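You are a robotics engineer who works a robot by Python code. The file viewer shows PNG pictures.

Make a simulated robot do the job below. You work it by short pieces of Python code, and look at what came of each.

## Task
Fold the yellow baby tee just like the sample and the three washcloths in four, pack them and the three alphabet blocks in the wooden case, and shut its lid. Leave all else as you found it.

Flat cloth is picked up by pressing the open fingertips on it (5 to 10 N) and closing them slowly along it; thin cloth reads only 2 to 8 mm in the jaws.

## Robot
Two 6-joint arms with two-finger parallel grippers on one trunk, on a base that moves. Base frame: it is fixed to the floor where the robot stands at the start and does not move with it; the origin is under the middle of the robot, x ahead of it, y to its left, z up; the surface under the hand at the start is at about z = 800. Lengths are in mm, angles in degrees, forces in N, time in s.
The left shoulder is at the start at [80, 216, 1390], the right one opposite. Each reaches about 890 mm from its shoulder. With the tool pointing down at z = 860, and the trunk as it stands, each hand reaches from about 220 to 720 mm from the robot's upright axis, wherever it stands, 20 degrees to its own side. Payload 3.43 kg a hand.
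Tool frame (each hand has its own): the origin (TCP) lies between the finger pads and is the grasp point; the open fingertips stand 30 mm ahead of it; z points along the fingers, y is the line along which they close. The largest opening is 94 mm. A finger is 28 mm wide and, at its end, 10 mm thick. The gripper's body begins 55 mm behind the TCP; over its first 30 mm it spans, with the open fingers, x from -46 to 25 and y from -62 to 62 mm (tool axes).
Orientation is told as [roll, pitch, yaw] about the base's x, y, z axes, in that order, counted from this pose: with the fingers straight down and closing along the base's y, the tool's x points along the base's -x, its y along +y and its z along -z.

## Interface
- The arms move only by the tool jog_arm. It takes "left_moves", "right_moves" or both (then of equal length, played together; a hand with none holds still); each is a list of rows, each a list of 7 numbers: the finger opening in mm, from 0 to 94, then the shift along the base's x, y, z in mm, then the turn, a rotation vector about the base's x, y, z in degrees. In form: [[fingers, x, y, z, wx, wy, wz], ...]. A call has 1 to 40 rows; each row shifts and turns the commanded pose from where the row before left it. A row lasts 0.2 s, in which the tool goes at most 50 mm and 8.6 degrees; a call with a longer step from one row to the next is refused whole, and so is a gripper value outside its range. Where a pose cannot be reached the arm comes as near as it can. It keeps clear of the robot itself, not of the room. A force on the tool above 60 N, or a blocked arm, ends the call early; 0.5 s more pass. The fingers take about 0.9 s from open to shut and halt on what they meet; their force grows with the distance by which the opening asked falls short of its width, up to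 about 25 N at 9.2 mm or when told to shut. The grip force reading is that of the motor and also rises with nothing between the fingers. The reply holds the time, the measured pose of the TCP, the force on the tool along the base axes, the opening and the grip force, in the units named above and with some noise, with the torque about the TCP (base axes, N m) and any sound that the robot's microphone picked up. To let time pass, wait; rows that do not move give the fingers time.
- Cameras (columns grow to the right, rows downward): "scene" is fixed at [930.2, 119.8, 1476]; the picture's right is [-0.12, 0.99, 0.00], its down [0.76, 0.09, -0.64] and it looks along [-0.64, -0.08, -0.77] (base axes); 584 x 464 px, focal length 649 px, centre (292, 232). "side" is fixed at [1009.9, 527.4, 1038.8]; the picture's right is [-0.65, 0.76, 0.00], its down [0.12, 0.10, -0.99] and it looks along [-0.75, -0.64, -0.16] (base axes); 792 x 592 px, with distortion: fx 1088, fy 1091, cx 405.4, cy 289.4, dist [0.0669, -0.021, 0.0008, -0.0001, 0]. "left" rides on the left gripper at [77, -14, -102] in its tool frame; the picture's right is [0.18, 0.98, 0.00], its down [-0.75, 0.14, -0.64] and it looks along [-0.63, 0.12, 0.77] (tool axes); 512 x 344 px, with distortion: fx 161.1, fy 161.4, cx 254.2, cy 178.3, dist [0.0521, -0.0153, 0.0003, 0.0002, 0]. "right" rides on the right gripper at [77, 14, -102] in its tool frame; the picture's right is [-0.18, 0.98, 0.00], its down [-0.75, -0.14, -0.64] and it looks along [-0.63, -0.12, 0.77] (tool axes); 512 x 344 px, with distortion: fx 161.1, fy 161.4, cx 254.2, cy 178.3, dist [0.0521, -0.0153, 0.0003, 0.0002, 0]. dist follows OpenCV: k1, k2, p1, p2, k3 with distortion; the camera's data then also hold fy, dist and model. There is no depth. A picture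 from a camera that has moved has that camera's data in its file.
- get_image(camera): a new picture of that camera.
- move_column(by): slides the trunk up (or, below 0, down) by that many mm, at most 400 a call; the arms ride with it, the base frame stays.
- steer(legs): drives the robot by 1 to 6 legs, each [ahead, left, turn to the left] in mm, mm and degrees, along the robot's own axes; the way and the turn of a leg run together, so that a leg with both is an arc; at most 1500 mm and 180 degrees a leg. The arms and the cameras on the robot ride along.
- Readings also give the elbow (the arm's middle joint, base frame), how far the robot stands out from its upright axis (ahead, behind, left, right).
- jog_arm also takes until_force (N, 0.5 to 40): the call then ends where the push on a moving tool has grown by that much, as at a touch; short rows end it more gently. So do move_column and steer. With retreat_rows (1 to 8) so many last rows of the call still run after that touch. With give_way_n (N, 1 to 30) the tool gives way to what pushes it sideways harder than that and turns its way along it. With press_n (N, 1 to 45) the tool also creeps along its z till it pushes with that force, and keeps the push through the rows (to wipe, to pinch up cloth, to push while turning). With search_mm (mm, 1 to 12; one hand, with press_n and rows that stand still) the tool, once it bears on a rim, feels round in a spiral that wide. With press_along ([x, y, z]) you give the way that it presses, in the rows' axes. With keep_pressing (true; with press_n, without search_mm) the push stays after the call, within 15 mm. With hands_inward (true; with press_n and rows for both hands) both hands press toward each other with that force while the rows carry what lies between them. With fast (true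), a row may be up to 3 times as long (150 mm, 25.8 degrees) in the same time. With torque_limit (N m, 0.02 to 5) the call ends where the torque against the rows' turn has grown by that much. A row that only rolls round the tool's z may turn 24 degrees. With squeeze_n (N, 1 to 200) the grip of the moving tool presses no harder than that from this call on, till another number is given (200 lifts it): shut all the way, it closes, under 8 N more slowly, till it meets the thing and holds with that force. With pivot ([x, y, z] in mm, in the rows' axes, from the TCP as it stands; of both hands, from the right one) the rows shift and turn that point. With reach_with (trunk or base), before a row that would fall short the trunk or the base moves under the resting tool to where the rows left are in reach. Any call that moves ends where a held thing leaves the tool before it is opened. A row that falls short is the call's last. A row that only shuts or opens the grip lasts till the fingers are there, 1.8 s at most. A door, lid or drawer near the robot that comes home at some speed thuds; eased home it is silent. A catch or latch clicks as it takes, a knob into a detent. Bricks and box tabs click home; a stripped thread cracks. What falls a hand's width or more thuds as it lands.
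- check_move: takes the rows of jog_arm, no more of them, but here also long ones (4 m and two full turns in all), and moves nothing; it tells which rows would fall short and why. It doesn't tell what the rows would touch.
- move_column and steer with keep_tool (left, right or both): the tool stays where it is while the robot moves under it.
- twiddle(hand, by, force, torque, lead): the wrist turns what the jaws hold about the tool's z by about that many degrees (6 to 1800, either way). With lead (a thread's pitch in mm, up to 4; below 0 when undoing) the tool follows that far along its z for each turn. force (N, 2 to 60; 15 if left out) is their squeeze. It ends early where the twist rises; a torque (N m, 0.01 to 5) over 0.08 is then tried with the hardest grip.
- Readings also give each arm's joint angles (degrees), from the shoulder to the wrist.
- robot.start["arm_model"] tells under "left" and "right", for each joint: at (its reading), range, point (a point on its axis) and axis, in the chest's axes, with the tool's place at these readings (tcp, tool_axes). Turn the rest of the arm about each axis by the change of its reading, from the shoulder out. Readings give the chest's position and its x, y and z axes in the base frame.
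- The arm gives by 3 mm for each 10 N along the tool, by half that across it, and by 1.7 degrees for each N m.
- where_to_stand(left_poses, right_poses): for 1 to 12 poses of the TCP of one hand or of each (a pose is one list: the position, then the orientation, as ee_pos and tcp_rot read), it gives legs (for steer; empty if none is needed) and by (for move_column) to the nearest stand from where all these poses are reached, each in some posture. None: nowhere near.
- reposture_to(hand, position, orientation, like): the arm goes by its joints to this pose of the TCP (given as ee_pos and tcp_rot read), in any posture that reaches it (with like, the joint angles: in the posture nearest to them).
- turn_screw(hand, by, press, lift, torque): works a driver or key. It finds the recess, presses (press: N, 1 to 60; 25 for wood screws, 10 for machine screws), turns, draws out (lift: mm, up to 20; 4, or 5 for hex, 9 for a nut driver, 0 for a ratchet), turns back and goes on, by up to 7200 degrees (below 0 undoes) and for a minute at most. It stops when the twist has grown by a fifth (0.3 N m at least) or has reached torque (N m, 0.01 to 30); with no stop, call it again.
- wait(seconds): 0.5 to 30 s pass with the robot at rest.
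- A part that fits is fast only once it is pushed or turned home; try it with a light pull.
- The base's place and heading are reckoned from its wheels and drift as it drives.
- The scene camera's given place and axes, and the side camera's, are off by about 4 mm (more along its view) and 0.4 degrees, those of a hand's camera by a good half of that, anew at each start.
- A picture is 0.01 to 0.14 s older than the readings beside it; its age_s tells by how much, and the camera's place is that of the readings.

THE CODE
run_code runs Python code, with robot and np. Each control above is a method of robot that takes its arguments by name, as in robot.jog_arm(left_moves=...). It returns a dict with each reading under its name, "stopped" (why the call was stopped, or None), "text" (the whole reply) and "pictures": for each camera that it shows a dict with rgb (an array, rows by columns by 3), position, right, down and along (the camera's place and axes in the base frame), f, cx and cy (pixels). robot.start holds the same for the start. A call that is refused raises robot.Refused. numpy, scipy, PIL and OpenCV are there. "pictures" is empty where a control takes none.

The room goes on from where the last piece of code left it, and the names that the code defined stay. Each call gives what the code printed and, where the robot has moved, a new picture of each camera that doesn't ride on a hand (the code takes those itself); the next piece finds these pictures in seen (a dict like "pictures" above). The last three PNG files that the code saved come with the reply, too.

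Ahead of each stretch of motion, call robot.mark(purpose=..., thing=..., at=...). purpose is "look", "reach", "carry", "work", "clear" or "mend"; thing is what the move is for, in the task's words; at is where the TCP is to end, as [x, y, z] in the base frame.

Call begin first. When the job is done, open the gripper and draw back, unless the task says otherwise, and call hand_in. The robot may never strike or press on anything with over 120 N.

Request:
begin()

```text
The code runs in /workdir/runs/start0.
t: 0.0
left_ee_pos: [539.0, 300.9, 961.3]
left_tcp_rot: [0.0, -0.1, 0.1]
left_wrist_force: [0.0, 0.0, 0.0]
left_moment: [0.0, 0.0, 0.0]
left_grip_width: 93.9
left_gripper_force: 0.0
left_joint angles: [10.5, 20.8, 0.0, 94.4, 0.0, -115.2, -10.5]
left_elbow: [241.0, 244.9, 1065.0]
right_ee_pos: [495.8, -199.5, 911.7]
right_tcp_rot: [0.0, 0.1, 0.1]
right_wrist_force: [0.0, 0.0, 0.0]
right_moment: [0.0, 0.0, 0.0]
right_grip_width: 93.9
right_gripper_force: 0.0
right_joint angles: [-2.2, 11.0, 0.0, 99.3, 0.0, -110.4, 2.2]
right_elbow: [185.0, -212.0, 1041.0]
trunk travel left (down, up): [-722.0, 118.0]
robot x, y, heading: [0.8, 2.7, 0.1]
stands out: [580.0, 330.0, 360.0, 300.0]
chest position: [0.3, 0.0, 1390.0]
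chest axes: [[1.0, 0.0, -0.0002], [0.0, 1.0, 0.0], [0.0002, 0.0, 1.0]]
at 0 s; pictures: scene, side
```

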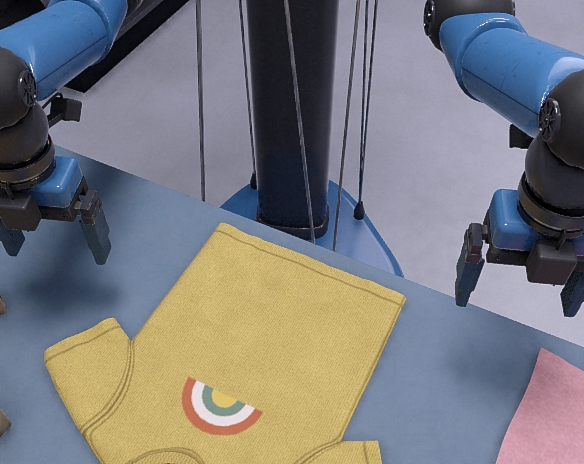

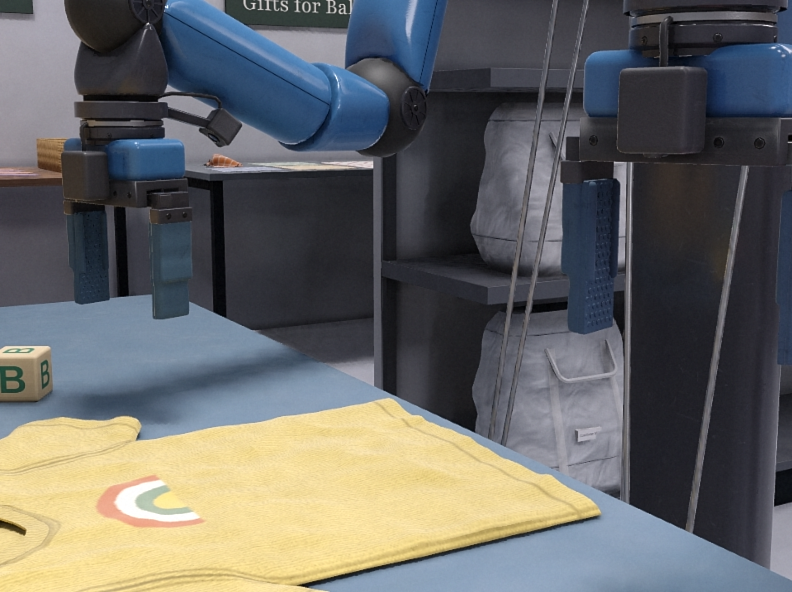

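```python
from PIL import Image
import cv2, json
def save(p,name,s=2):
    im=Image.fromarray(p['rgb'])
    im=im.resize((im.width*s,im.height*s),Image.LANCZOS)
    im.save(name)
L=robot.get_image(camera='left'); R=robot.get_image(camera='right')
print(L.keys()); 
for k,v in L['pictures']['left'].items():
    if k!='rgb': print(k,v)
save(L['pictures']['left'],'l.png',3); save(R['pictures']['right'],'r.png',3)
print({k:v for k,v in robot.start.items() if k not in('pictures','text')})
```

```text
dict_keys(['stopped', 'text', 'taken', 'pictures'])
position [ 462.7  286.4 1064.1]
right [-0.1841  0.9829  0.0019]
down [0.754  0.14   0.6417]
along [ 0.6305  0.1196 -0.7669]
f 161.1
cx 254.2
cy 178.3
fy 161.4
dist [ 0.0521 -0.0153  0.0003  0.0002  0.    ]
model radial
age_s 0.037
{'stopped': None, 't': 0.0, 'left_ee_pos': [539.0, 300.9, 961.3], 'left_tcp_rot': [0.0, -0.1, 0.1], 'left_wrist_force': [0.0, 0.0, 0.0], 'left_moment': [0.0, 0.0, 0.0], 'left_grip_width': 93.9, 'left_gripper_force': 0.0, 'left_joint angles': [10.5, 20.8, 0.0, 94.4, 0.0, -115.2, -10.5], 'left_elbow': [241.0, 244.9, 1065.0], 'right_ee_pos': [495.8, -199.5, 911.7], 'right_tcp_rot': [0.0, 0.1, 0.1], 'right_wrist_force': [0.0, 0.0, 0.0], 'right_moment': [0.0, 0.0, 0.0], 'right_grip_width': 93.9, 'right_gripper_force': 0.0, 'right_joint angles': [-2.2, 11.0, 0.0, 99.3, 0.0, -110.4, 2.2], 'right_elbow': [185.0, -212.0, 1041.0], 'trunk travel left (down, up)': [-722.0, 118.0], 'robot x, y, heading': [0.8, 2.7, 0.1], 'stands out': [580.0, 330.0, 360.0, 300.0], 'chest position': [0.3, 0.0, 1390.0], 'chest axes': [[1.0, 0.0, -0.0002], [0.0, 1.0, 0.0], [0.0002, 0.0, 1.0]], 'arm_model': {'left': {'at': [10.52, 20.81, 0.0, 94.45, 0.0, -115.19, -10.47], 'range': [[-107.0, 107.0], [-66.0, 124.0], [0.0, 0.0], [2.0, 147.0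], [-164.0, 164.0], [-115.0, 115.0], [-172.0, 172.0]], 'point': [[79.6, 215.6, 102.1], [79.7, 215.6, 0.2], [117.7, 222.7, -101.4], [240.4, 245.4, -325.4], [346.3, 265.1, -315.4], [538.2, 300.8, -223.2], [538.4, 300.8, -293.2]], 'axis': [[-0.0002, 0.0, 1.0], [0.1827, -0.9832, 0.0], [0.0, 0.0, 0.0], [0.1827, -0.9832, 0.0], [-0.8891, -0.1652, -0.4269], [0.1827, -0.9832, 0.0], [-0.0015, -0.0003, 1.0]], 'slides': [False, False, False, False, False, False, False], 'tcp': [538.6, 300.9, -428.2], 'tool_axes': [[-1.0, -0.0011, -0.0015], [-0.0011, 1.0, 0.0003], [0.0015, 0.0003, -1.0]]}, 'right': {'at': [-2.22, 10.98, 0.0, 99.35, 0.0, -110.37, 2.16], 'range': [[-107.0, 107.0], [-66.0, 124.0], [0.0, 0.0], [2.0, 147.0], [-164.0, 164.0], [-115.0, 115.0], [-172.0, 172.0]], 'point': [[79.6, -215.7, 102.1], [79.7, -215.7, 0.2], [100.4, -214.9, -106.5], [185.0, -211.6, -348.5], [293.1, -207.4, -347.9], [495.4, -199.6, -272.8], [495.4, -199.6, -342.8]], 'axis': [[0.0002, 0.0, -1.0], [0.0387, -0.9993, 0.0], [0.0, 0.0, 0.0], [0.0387, -0.9993, 0.0], [0.9369, 0.0363, 0.3476], [0.0387, -0.9993, -0.0001], [-0.0005, 0.0001, -1.0]], 'slides': [False, False, False, False, False, False, False], 'tcp': [495.3, -199.6, -477.8], 'tool_axes': [[-1.0, -0.001, 0.0005], [-0.001, 1.0, 0.0001], [-0.0005, 0.0001, -1.0]]}}}
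at 0 s; pictures: l.png, r.png
```

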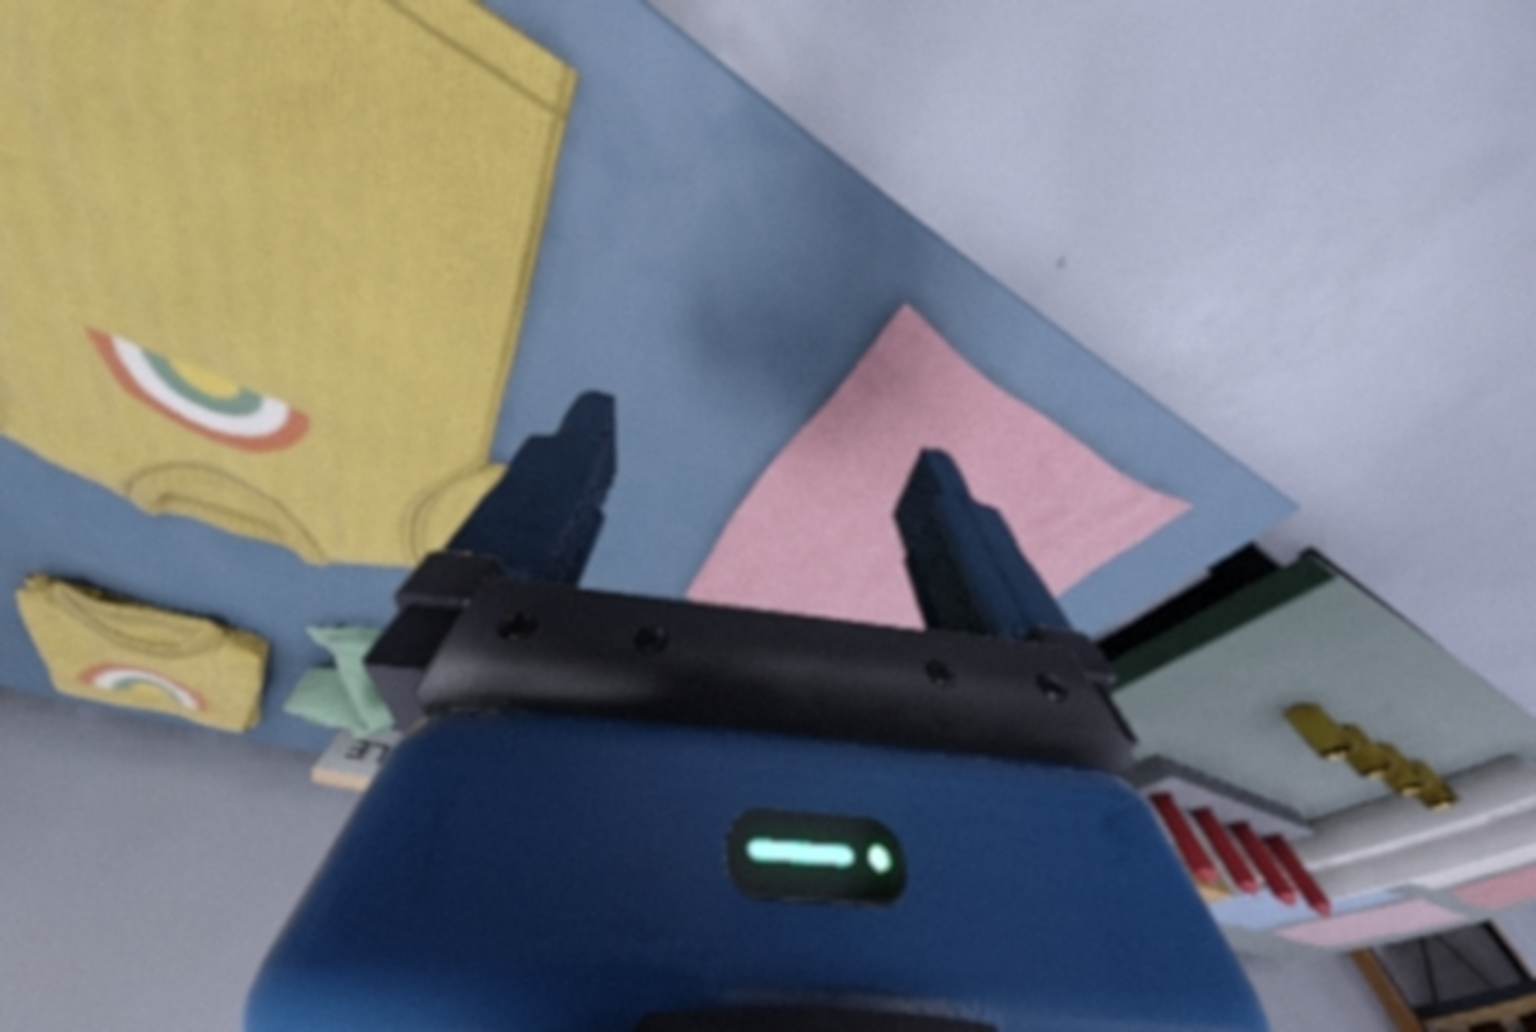

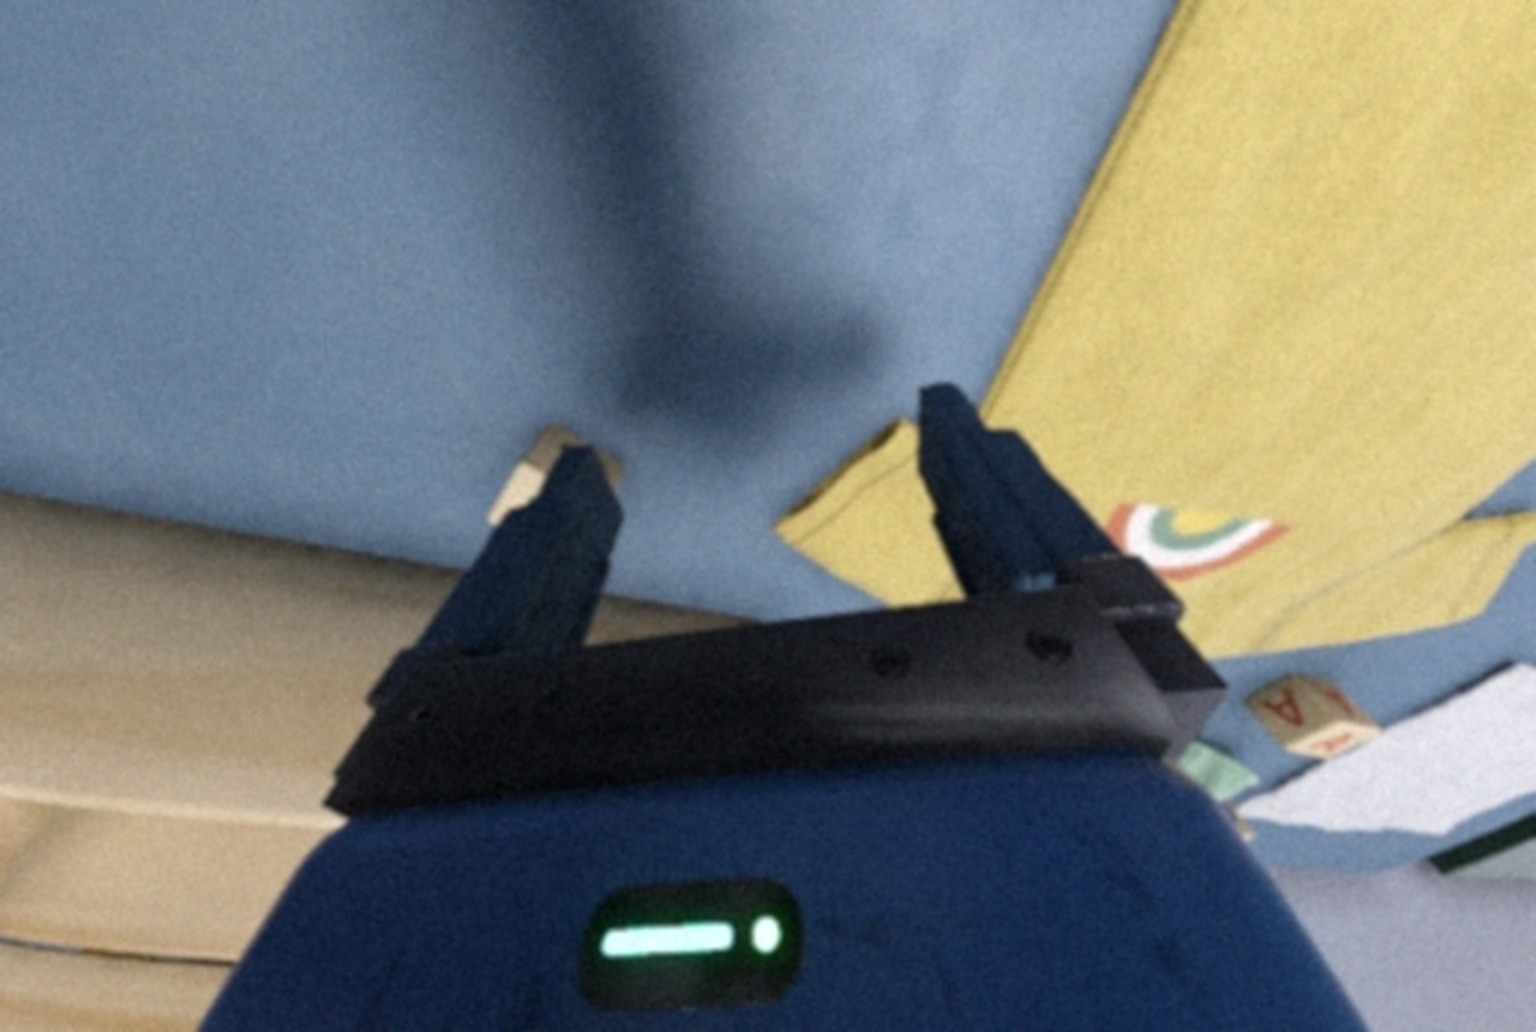

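```python
from PIL import ImageDraw
from scipy.spatial.transform import Rotation as Rot
def cam(name):
    return robot.get_image(camera=name)['pictures'][name]
def project(p,P):
    P=np.asarray(P,float); d=P-np.array(p['position'])
    x=d@np.array(p['right']); y=d@np.array(p['down']); z=d@np.array(p['along'])
    zz=np.where(z>1e-3,z,np.nan)
    a=x/zz; b=y/zz
    if 'dist' in p and p['dist'] is not None:
        k1,k2,p1,p2,k3=p['dist']; r2=a*a+b*b
        r2=np.where(r2<4.2,r2,np.nan)
        f=1+k1*r2+k2*r2**2+k3*r2**3
        a,b=a*f+2*p1*a*b+p2*(r2+2*a*a), b*f+p1*(r2+2*b*b)+2*p2*a*b
    return np.stack([p['f']*a+p['cx'], p.get('fy',p['f'])*b+p['cy']],-1)
def ray(p,u,v):
    K=np.array([[p['f'],0,p['cx']],[0,p.get('fy',p['f']),p['cy']],[0,0,1]],float)
    D=np.array(p['dist'],float) if p.get('dist') is not None else np.zeros(5)
    ab=cv2.undistortPointsIter(np.array([[[u,v]]],float),K,D,None,None,(3,100,1e-9))[0,0]
    d=ab[0]*np.array(p['right'])+ab[1]*np.array(p['down'])+np.array(p['along'])
    return np.array(p['position'],float),d/np.linalg.norm(d)
def onz(p,u,v,z=800):
    o,d=ray(p,u,v); return o+d*(z-o[2])/d[2]
def tri(*obs):
    A=np.zeros((3,3));b=np.zeros(3);rs=[]
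    for p,u,v in obs:
        o,d=ray(p,u,v); M=np.eye(3)-np.outer(d,d); A+=M;b+=M@o; rs.append((o,M))
    X=np.linalg.solve(A,b)
    return X,[round(float(np.linalg.norm(M@(X-o))),1) for o,M in rs]
def ortho(p,xr=(200,1200),yr=(-700,700),z=800,s=1.0,grid=100,name=None):
    # picture up = +x, picture left = +y
    xs=np.arange(xr[1],xr[0],-1/s); ys=np.arange(yr[1],yr[0],-1/s)
    Y,X=np.meshgrid(ys,xs); P=np.stack([X,Y,np.full_like(X,z)],-1)
    uv=np.nan_to_num(project(p,P),nan=-99).astype(np.float32)
    im=cv2.remap(p['rgb'],uv[...,0],uv[...,1],cv2.INTER_CUBIC)
    im=Image.fromarray(im)
    if grid:
        d=ImageDraw.Draw(im,'RGBA')
        for x in range(int(np.ceil(xr[0]/grid)*grid),int(xr[1])+1,grid):
            v=(xr[1]-x)*s; d.line([(0,v),(im.width,v)],fill=(255,255,255,70)); d.text((2,v),str(x),fill=(255,0,0,255))
        for y in range(int(np.ceil(yr[0]/grid)*grid),int(yr[1])+1,grid):
            u=(yr[1]-y)*s; d.line([(u,0),(u,im.height)],fill=(255,255,255,70)); d.text((u+2,2),str(y),fill=(255,0,0,255))
    if name: im.save(name)
    return im
pl0=L['pictures']['left']; pr0=R['pictures']['right']; ps0=robot.start['pictures']['scene']; pd0=robot.start['pictures']['side']
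ortho(pl0,name='a.png');ortho(pr0,name='b.png');ortho(ps0,name='c.png')
```

```text
at 0 s; pictures: a.png, b.png, c.png
```

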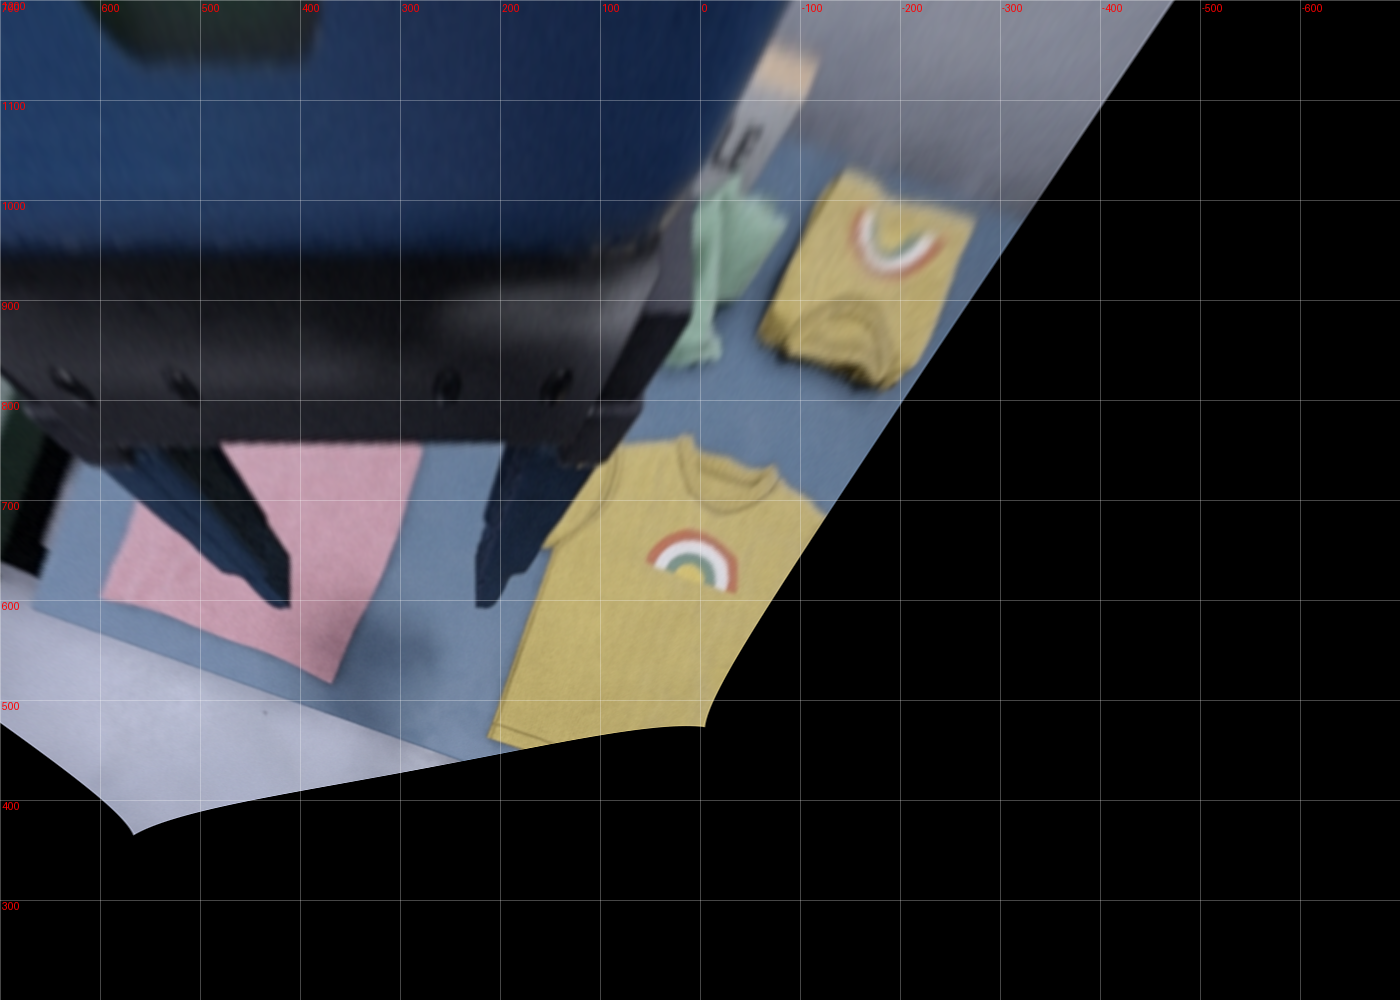

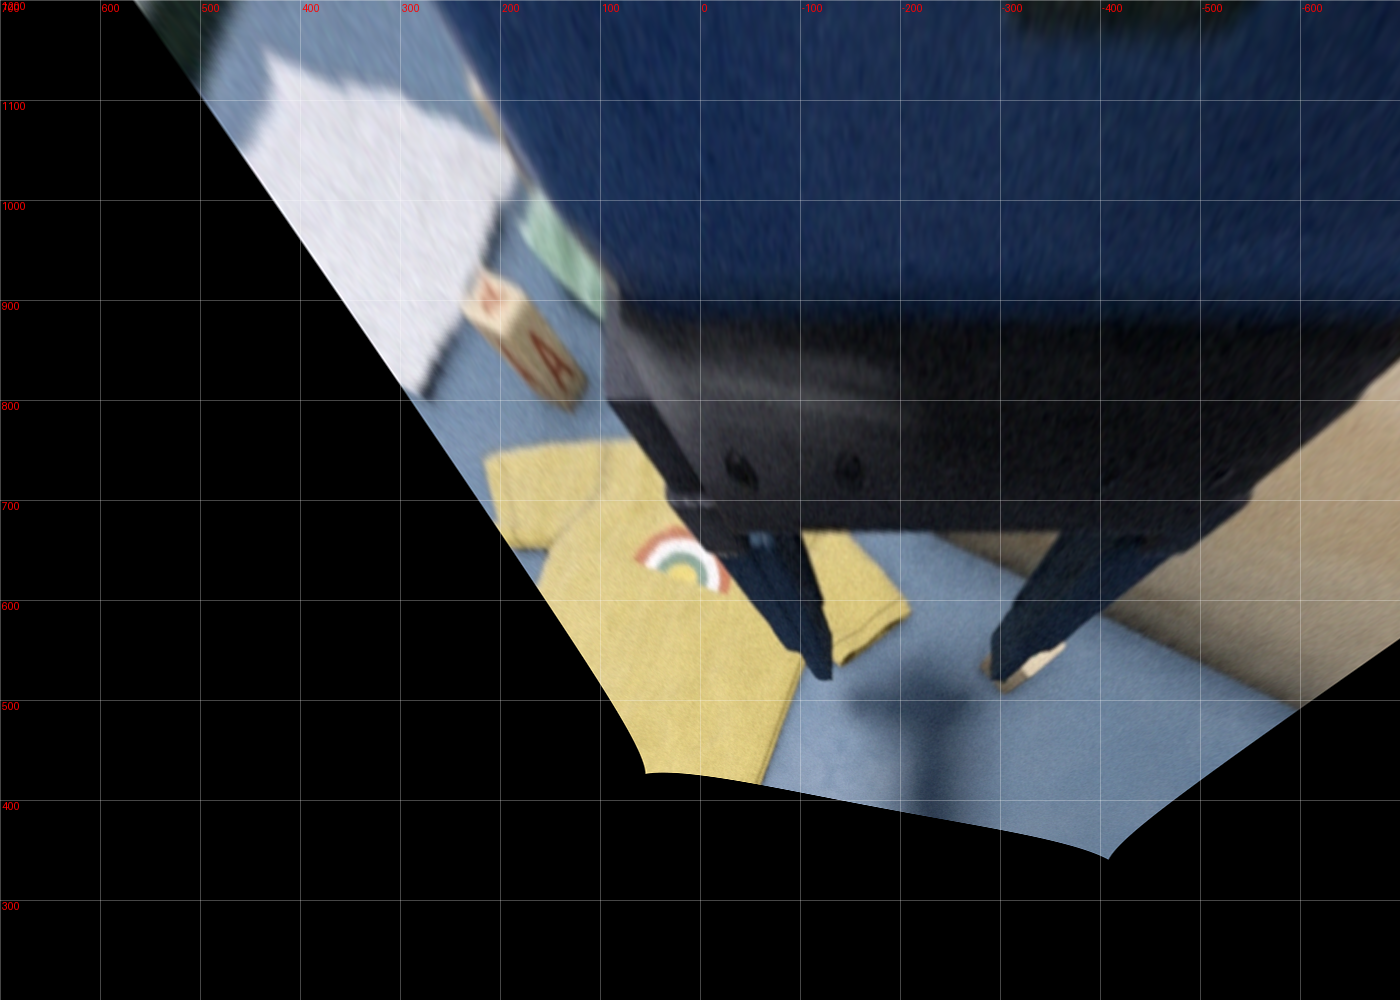

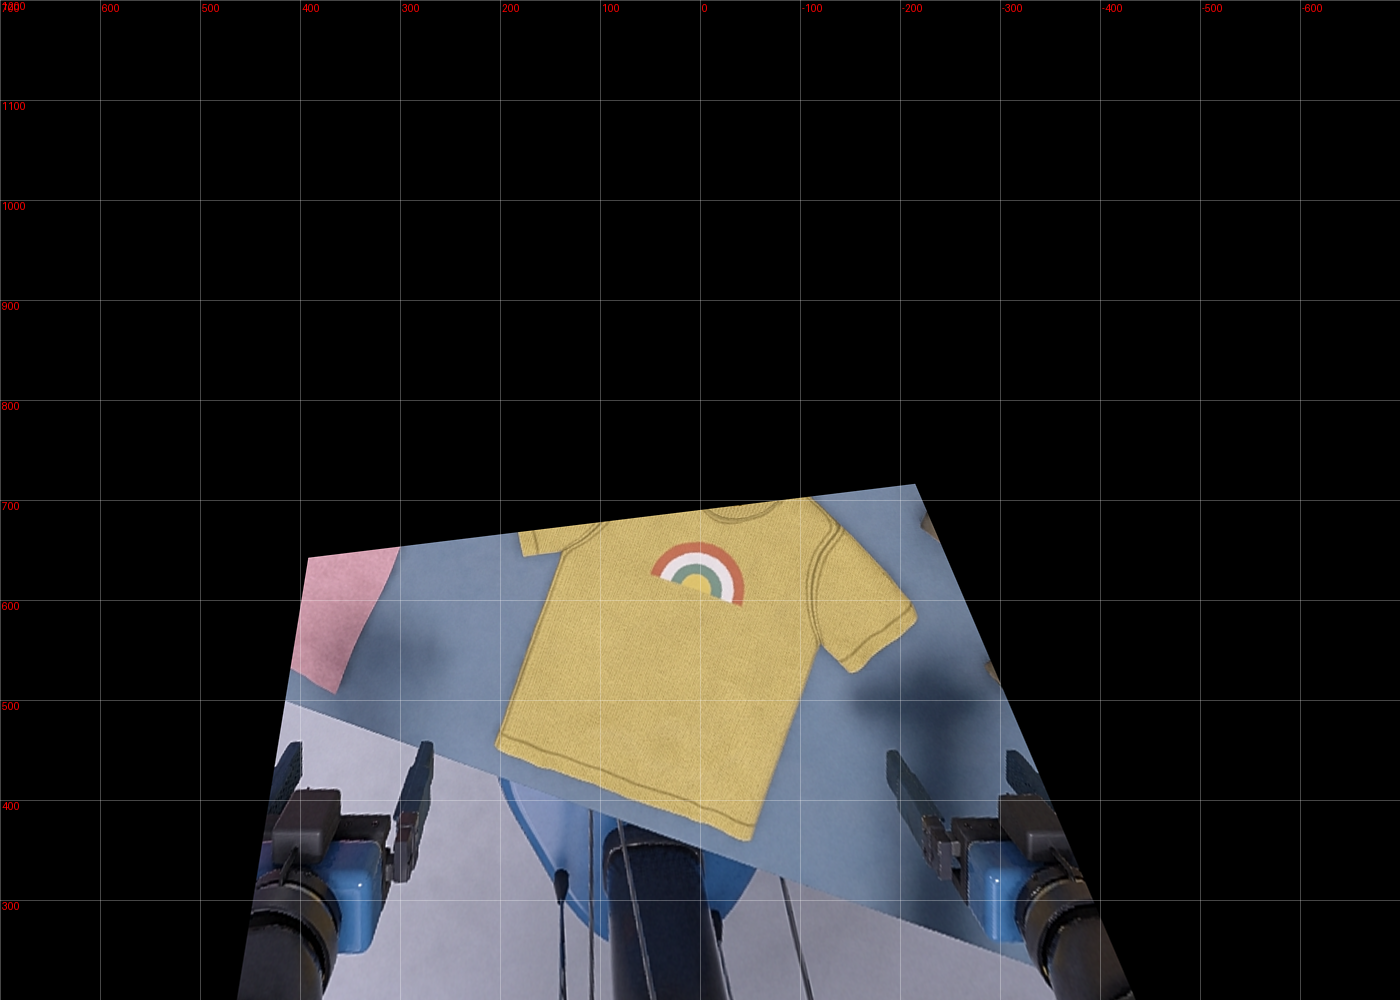

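```python
R0=np.diag([-1.,1,-1])
def RM(rpy): return Rot.from_euler('xyz',rpy,degrees=True)
S={'left':dict(p=np.array(robot.start['left_ee_pos']),R=RM(robot.start['left_tcp_rot']),g=94.),
   'right':dict(p=np.array(robot.start['right_ee_pos']),R=RM(robot.start['right_tcp_rot']),g=94.)}
last=robot.start
def sync(r,hands=('left','right')):
    global last
    last=r
    for h in hands:
        S[h]['p']=np.array(r[h+'_ee_pos'],float); S[h]['R']=RM(r[h+'_tcp_rot'])
def brief(r):
    print('t',r['t'],'stopped',r['stopped'],'base',r.get('robot x, y, heading'),'chest',r.get('chest position'))
    for h in('left','right'):
        print(' ',h,r[h+'_ee_pos'],r[h+'_tcp_rot'],'F',r[h+'_wrist_force'],'w',r[h+'_grip_width'],'gf',r[h+'_gripper_force'],'q',r[h+'_joint angles'])
    for k in r:
        if 'sound' in k or 'heard' in k: print(k,r[k])
def rows_from(h,poses):
    # poses: list of (p,R,g) absolute, one per row
    p=S[h]['p'];Rr=S[h]['R'];out=[]
    for q,Q,g in poses:
        out.append([float(np.clip(g,0,94))]+[float(x) for x in (np.asarray(q)-p)]+[float(x) for x in np.degrees((Q*Rr.inv()).as_rotvec())])
        p=np.asarray(q,float);Rr=Q
    return out
def line(h,p,rpy=None,g=None,n=None,v=40,w=7.5):
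    p=np.asarray(p,float);Q=S[h]['R'] if rpy is None else (rpy if isinstance(rpy,Rot) else RM(rpy)); g=S[h]['g'] if g is None else g
    rv=(Q*S[h]['R'].inv()).as_rotvec()
    if n is None: n=max(1,int(np.ceil(np.linalg.norm(p-S[h]['p'])/v)),int(np.ceil(np.degrees(np.linalg.norm(rv))/w)))
    return [(S[h]['p']+(p-S[h]['p'])*t,Rot.from_rotvec(rv*t)*S[h]['R'],g) for t in np.arange(1,n+1)/n]
lp=line('left',[540,260,1170],[0,-28,-8],n=7); rp=line('right',[470,-250,1190],[0,-28,-28],n=7)
c=robot.check_move(left_moves=rows_from('left',lp),right_moves=rows_from('right',rp)); print(c['text'])
```

```text
left hand would fall short: row 1, 2, 3, 4, 5, 6, 7 (row 1: joint 5 at its end (1 is at the shoulder); short by 26.0 mm and 3.0 degrees; the last pose is in reach with the trunk moved by 100.0 mm; with reach_with the robot looks for a place from which the rows are in reach)
right hand would fall short: row 2, 3, 4, 5, 6, 7 (row 2: joint 5 at its end (1 is at the shoulder); short by 27.0 mm and 3.0 degrees; no clear posture reaches the last pose from here; it does with the base -200.0 mm ahead and 0.0 to the left; it does with the tool turned by [-26.0, -10.0, -10.0] degrees about the base axes; with reach_with the robot looks for a place from which the rows are in reach)
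at 0 s; pictures: scene, side
```

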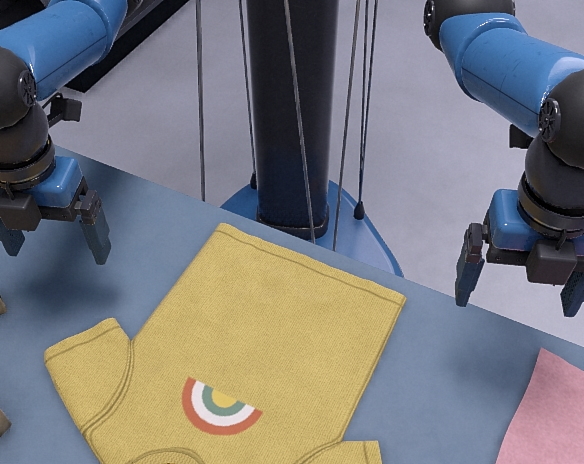

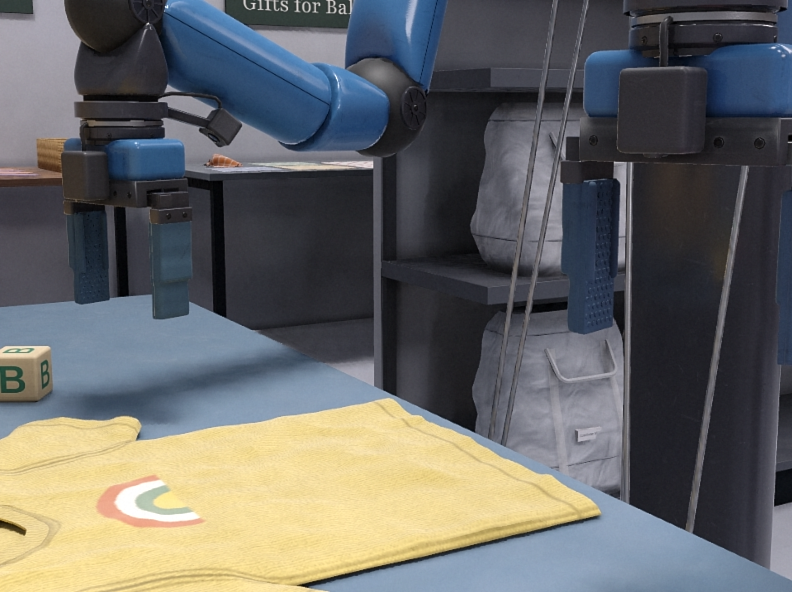

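```python
from scipy.optimize import least_squares
AM=robot.start['arm_model']
def fk(h,q,pts=False):
    m=AM[h]; Rt=np.eye(3); t=np.zeros(3); P=[]
    for i in range(7):
        a=np.array(m['axis'][i]); c=np.array(m['point'][i])
        P.append(Rt@c+t)
        if np.linalg.norm(a)<.5: continue
        Ri=Rot.from_rotvec(a/np.linalg.norm(a)*np.radians(q[i]-m['at'][i])).as_matrix()
        t=Rt@(c-Ri@c)+t; Rt=Rt@Ri
    p=Rt@np.array(m['tcp'])+t; T=Rt@np.array(m['tool_axes']).T
    return (p,T,P) if pts else (p,T)
IDX=[0,1,3,4,5,6]
def ik(h,p,Q,base=None,q0=None):
    # base=(x,y,heading,chest z)
    if base is None: base=curbase()
    B=Rot.from_euler('z',base[2],degrees=True).as_matrix()
    pc=B.T@(np.asarray(p,float)-np.array([base[0],base[1],base[3]])); Tc=B.T@Q.as_matrix()@R0
    m=AM[h]; lo=np.array([m['range'][i][0] for i in IDX]); hi=np.array([m['range'][i][1] for i in IDX])
    if q0 is None: q0=last[h+'_joint angles']
    x0=np.clip(np.array(q0,float)[IDX],lo+.01,hi-.01)
    def full(x):
        q=np.zeros(7); q[IDX]=x; return q
    def f(x):
        pp,T=fk(h,full(x)); return np.r_[pp-pc,5*np.degrees(Rot.from_matrix(T@Tc.T).as_rotvec())]
    r=least_squares(f,x0,bounds=(lo,hi),xtol=1e-4,ftol=1e-5)
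    return full(r.x),float(np.linalg.norm(r.fun))
def curbase():
    c=last['chest position']; ax=last['chest axes'][0]
    return (c[0],c[1],np.degrees(np.arctan2(ax[1],ax[0])),c[2])
for cz in (1390,1500):
  for pitch in (0,-15,-30,-45):
    print('chest',cz,'pitch',pitch)
    for z in (830,900,1000,1100,1200):
        ok=[x for x in range(200,1000,25) if ik('left',[x,216,z],RM([0,pitch,0]),(0,0,0,cz))[1]<1]
        print('   z',z,(ok[0],ok[-1]) if ok else None)
```

```text
chest 1390 pitch 0
   z 830 (200, 650)
   z 900 (200, 700)
   z 1000 (625, 725)
   z 1100 (700, 750)
   z 1200 (750, 750)
chest 1390 pitch -15
   z 830 (200, 700)
   z 900 (200, 750)
   z 1000 (325, 775)
   z 1100 (650, 800)
   z 1200 (725, 800)
chest 1390 pitch -30
   z 830 (200, 750)
   z 900 (200, 775)
   z 1000 (350, 825)
   z 1100 (500, 850)
   z 1200 (675, 850)
chest 1390 pitch -45
   z 830 (200, 750)
   z 900 (200, 800)
   z 1000 (350, 850)
   z 1100 (450, 875)
   z 1200 (525, 900)
chest 1500 pitch 0
   z 830 (200, 575)
   z 900 (200, 625)
   z 1000 (200, 675)
   z 1100 (600, 725)
   z 1200 (700, 750)
chest 1500 pitch -15
   z 830 (200, 625)
   z 900 (200, 675)
   z 1000 (200, 725)
   z 1100 (325, 775)
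   z 1200 (650, 800)
chest 1500 pitch -30
   z 830 (200, 650)
   z 900 (200, 700)
   z 1000 (200, 775)
   z 1100 (350, 825)
   z 1200 (425, 850)
chest 1500 pitch -45
   z 830 (200, 650)
   z 900 (200, 725)
   z 1000 (200, 800)
   z 1100 (325, 850)
   z 1200 (450, 875)
at 0 s; pictures: none, as the robot has not moved
```

```python
def go(lp=None,rp=None,show=True,**kw):
    a={}
    if lp is not None and rp is not None:
        n=max(len(lp),len(rp)); lp=lp+[lp[-1]]*(n-len(lp)); rp=rp+[rp[-1]]*(n-len(rp))
    if lp is not None: a['left_moves']=rows_from('left',lp)
    if rp is not None: a['right_moves']=rows_from('right',rp)
    r=robot.jog_arm(**a,**kw)
    global last
    last=r
    for h,pp in(('left',lp),('right',rp)):
        if pp is None: continue
        S[h]['g']=pp[-1][2]
        if r['stopped'] or kw.get('press_n') or kw.get('give_way_n') or np.linalg.norm(np.array(r[h+'_ee_pos'])-pp[-1][0])>6:
            S[h]['p']=np.array(r[h+'_ee_pos'],float); S[h]['R']=RM(r[h+'_tcp_rot'])
        else:
            S[h]['p']=np.array(pp[-1][0],float); S[h]['R']=pp[-1][1]
    if show: brief(r)
    return r
def chk(lp=None,rp=None):
    a={}
    if lp is not None and rp is not None:
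        n=max(len(lp),len(rp)); lp=lp+[lp[-1]]*(n-len(lp)); rp=rp+[rp[-1]]*(n-len(rp))
    if lp is not None: a['left_moves']=rows_from('left',lp)
    if rp is not None: a['right_moves']=rows_from('right',rp)
    t=robot.check_move(**a)['text']; print(t); return t
robot.mark(purpose='look',thing='sample, washcloths and wooden case',at=[560,260,1170])
r=robot.move_column(by=100); sync(r); brief(r)
lp=line('left',[560,260,1170],[0,-32,-8],n=5); rp=line('right',[510,-240,1170],[0,-32,-28],n=6)
t=chk(lp,rp)
if 'short' not in t:
    r=go(lp,rp); print(r['text'])
    pl1=cam('left');pr1=cam('right'); save(pl1,'l.png',3); save(pr1,'r.png',3)
```

```text
t 1.8 stopped None base [0.8, 2.7, 0.1] chest [0.4, 0.0, 1489.9]
  left [538.8, 300.7, 1060.7] [0.0, 0.0, 0.1] F [1.6, 0.3, 0.9] w 93.9 gf 0.1 q [10.5, 20.8, 0.0, 94.4, 0.0, -115.2, -10.5]
  right [495.4, -199.7, 1011.0] [0.0, 0.1, 0.1] F [-1.7, 0.2, 0.7] w 93.9 gf 0.2 q [-2.2, 10.9, 0.0, 99.3, 0.0, -110.3, 2.1]
every row is in reach
t 3.4 stopped None base [0.8, 2.7, 0.1] chest [0.6, 0.5, 1489.9]
  left [560.0, 260.5, 1171.2] [-0.1, -32.2, -8.0] F [0.8, 0.0, -0.3] w 93.9 gf 0.0 q [9.1, 14.2, 0.0, 120.6, 9.3, -103.5, -12.4]
  right [510.3, -239.8, 1170.9] [-0.2, -32.1, -28.2] F [-0.6, 0.6, 2.3] w 93.9 gf 0.1 q [-4.7, 8.8, 0.0, 128.3, -17.8, -108.5, 22.9]
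t: 3.4
left_ee_pos: [560.0, 260.5, 1171.2]
left_tcp_rot: [-0.1, -32.2, -8.0]
left_wrist_force: [0.8, 0.0, -0.3]
left_moment: [0.13, 0.08, 0.09]
left_grip_width: 93.9
left_gripper_force: 0.0
left_joint angles: [9.1, 14.2, 0.0, 120.6, 9.3, -103.5, -12.4]
left_elbow: [203.0, 235.0, 1148.0]
right_ee_pos: [510.3, -239.8, 1170.9]
right_tcp_rot: [-0.2, -32.1, -28.2]
right_wrist_force: [-0.6, 0.6, 2.3]
right_moment: [-0.03, 0.4, 0.01]
right_grip_width: 93.9
right_gripper_force: 0.1
right_joint angles: [-4.7, 8.8, 0.0, 128.3, -17.8, -108.5, 22.9]
right_elbow: [172.0, -208.0, 1138.0]
left joints allow a turn about the tool's z of: [160.0, -180.0]
right joints allow a turn about the tool's z of: [150.0, -190.0]
trunk travel left (down, up): [-822.0, 18.0]
robot x, y, heading: [0.8, 2.7, 0.1]
stands out: [600.0, 330.0, 330.0, 300.0]
chest position: [0.6, 0.5, 1489.9]
chest axes: [[1.0, 0.0, -0.0005], [0.0, 1.0, -0.0003], [0.0005, 0.0003, 1.0]]
at 3 s; pictures: scene, side, l.png, r.png
```

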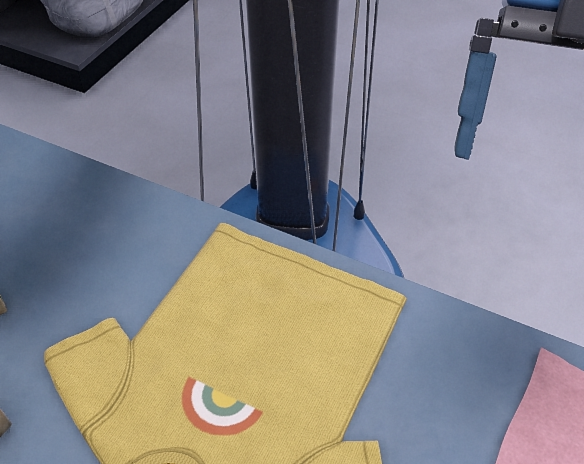

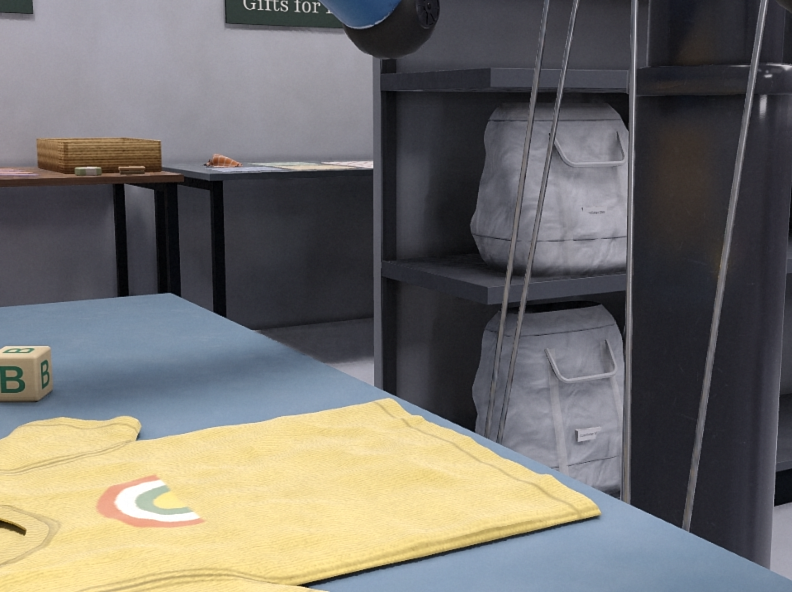

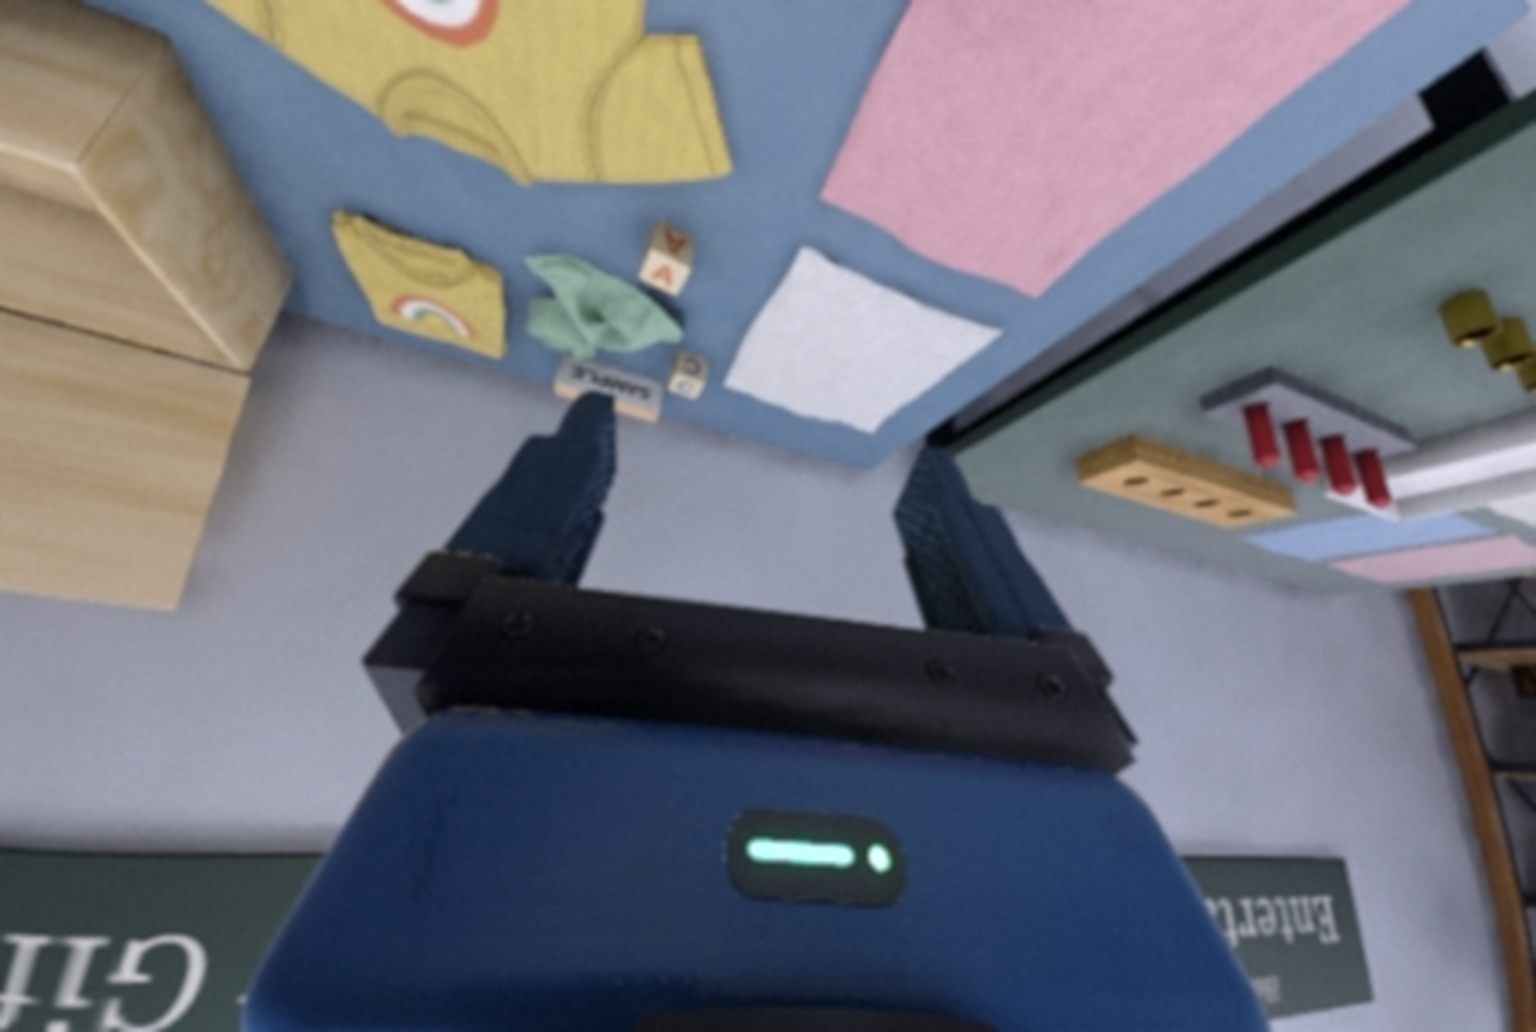

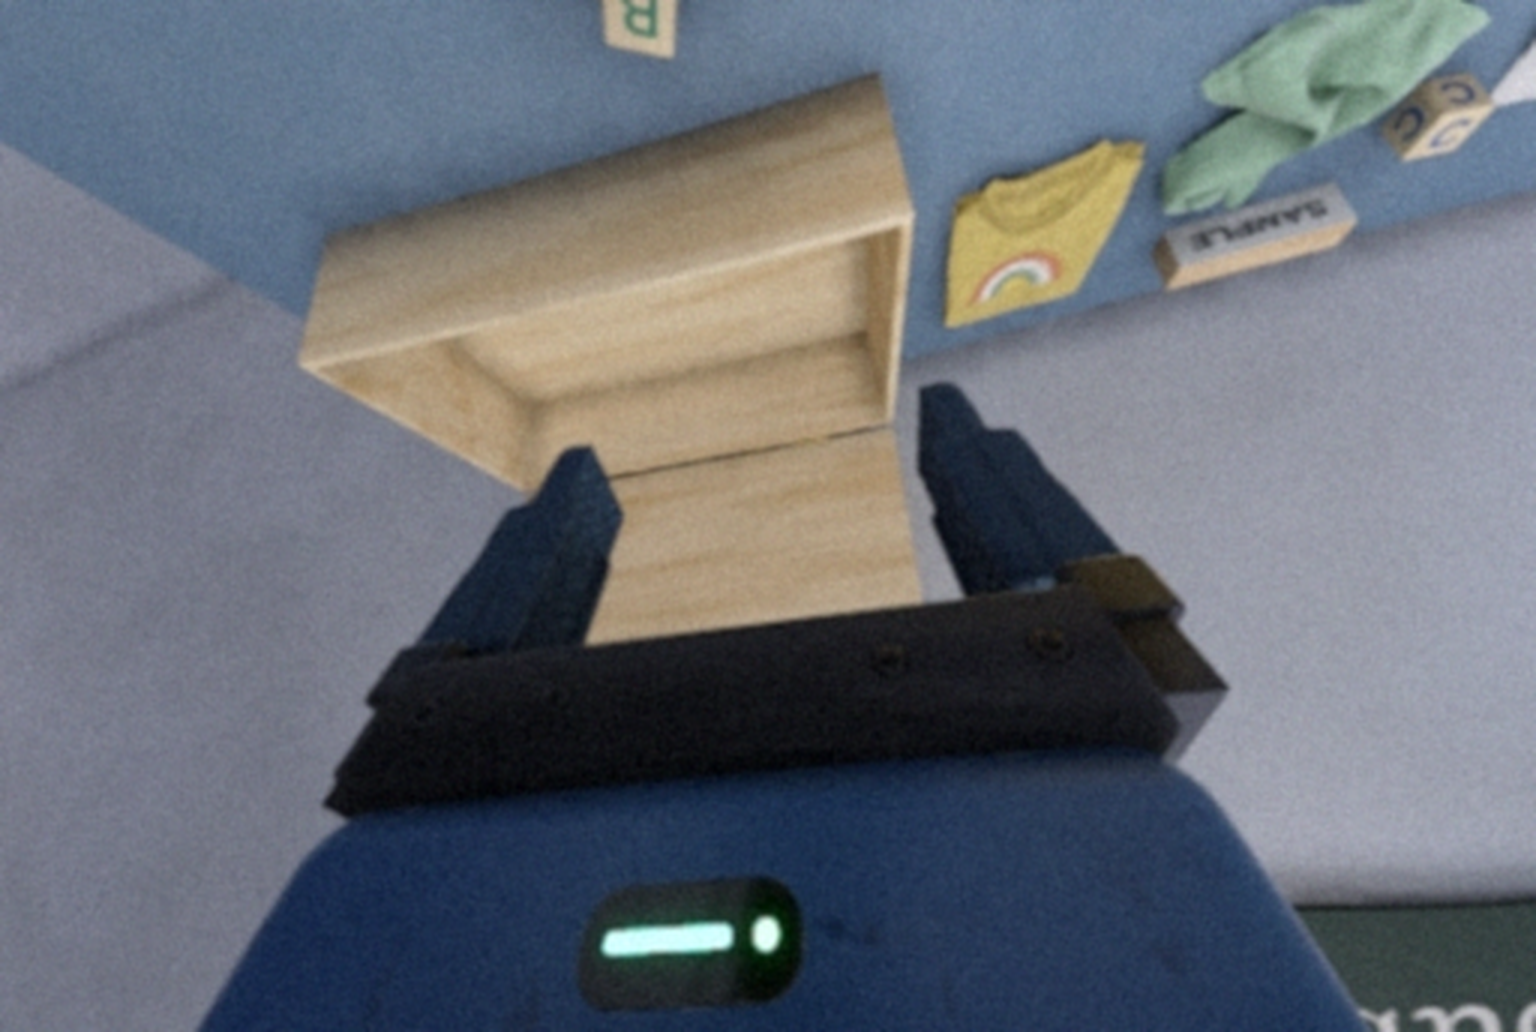

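```python
TH=-19.5
RT=Rot.from_euler('z',TH,degrees=True); MT=RT.as_matrix()
def W(P): return np.asarray(P,float)@MT.T     # table axes -> base
def T(P): return np.asarray(P,float)@MT       # base -> table axes
def camn(name,n=6):
    ps=[cam(name) for _ in range(n)]
    p=dict(ps[-1]); p['rgb']=np.clip(np.mean([q['rgb'].astype(float) for q in ps],0)+.5,0,255).astype(np.uint8)
    for k in('position','right','down','along'): p[k]=np.mean([q[k] for q in ps],0)
    return p
def ortT(p,xr=(280,1120),yr=(-700,900),z=800,s=1.0,grid=100,name=None):
    q=dict(p)
    for k in('position','right','down','along'): q[k]=T(p[k])
    return ortho(q,xr,yr,z,s,grid,name)
pl1=camn('left');pr1=camn('right');ps1=camn('scene');pd1=camn('side')
ortT(pl1,name='a.png');ortT(pr1,name='b.png');ortT(ps1,name='c.png')
```

```text
at 3 s; pictures: a.png, b.png, c.png
```

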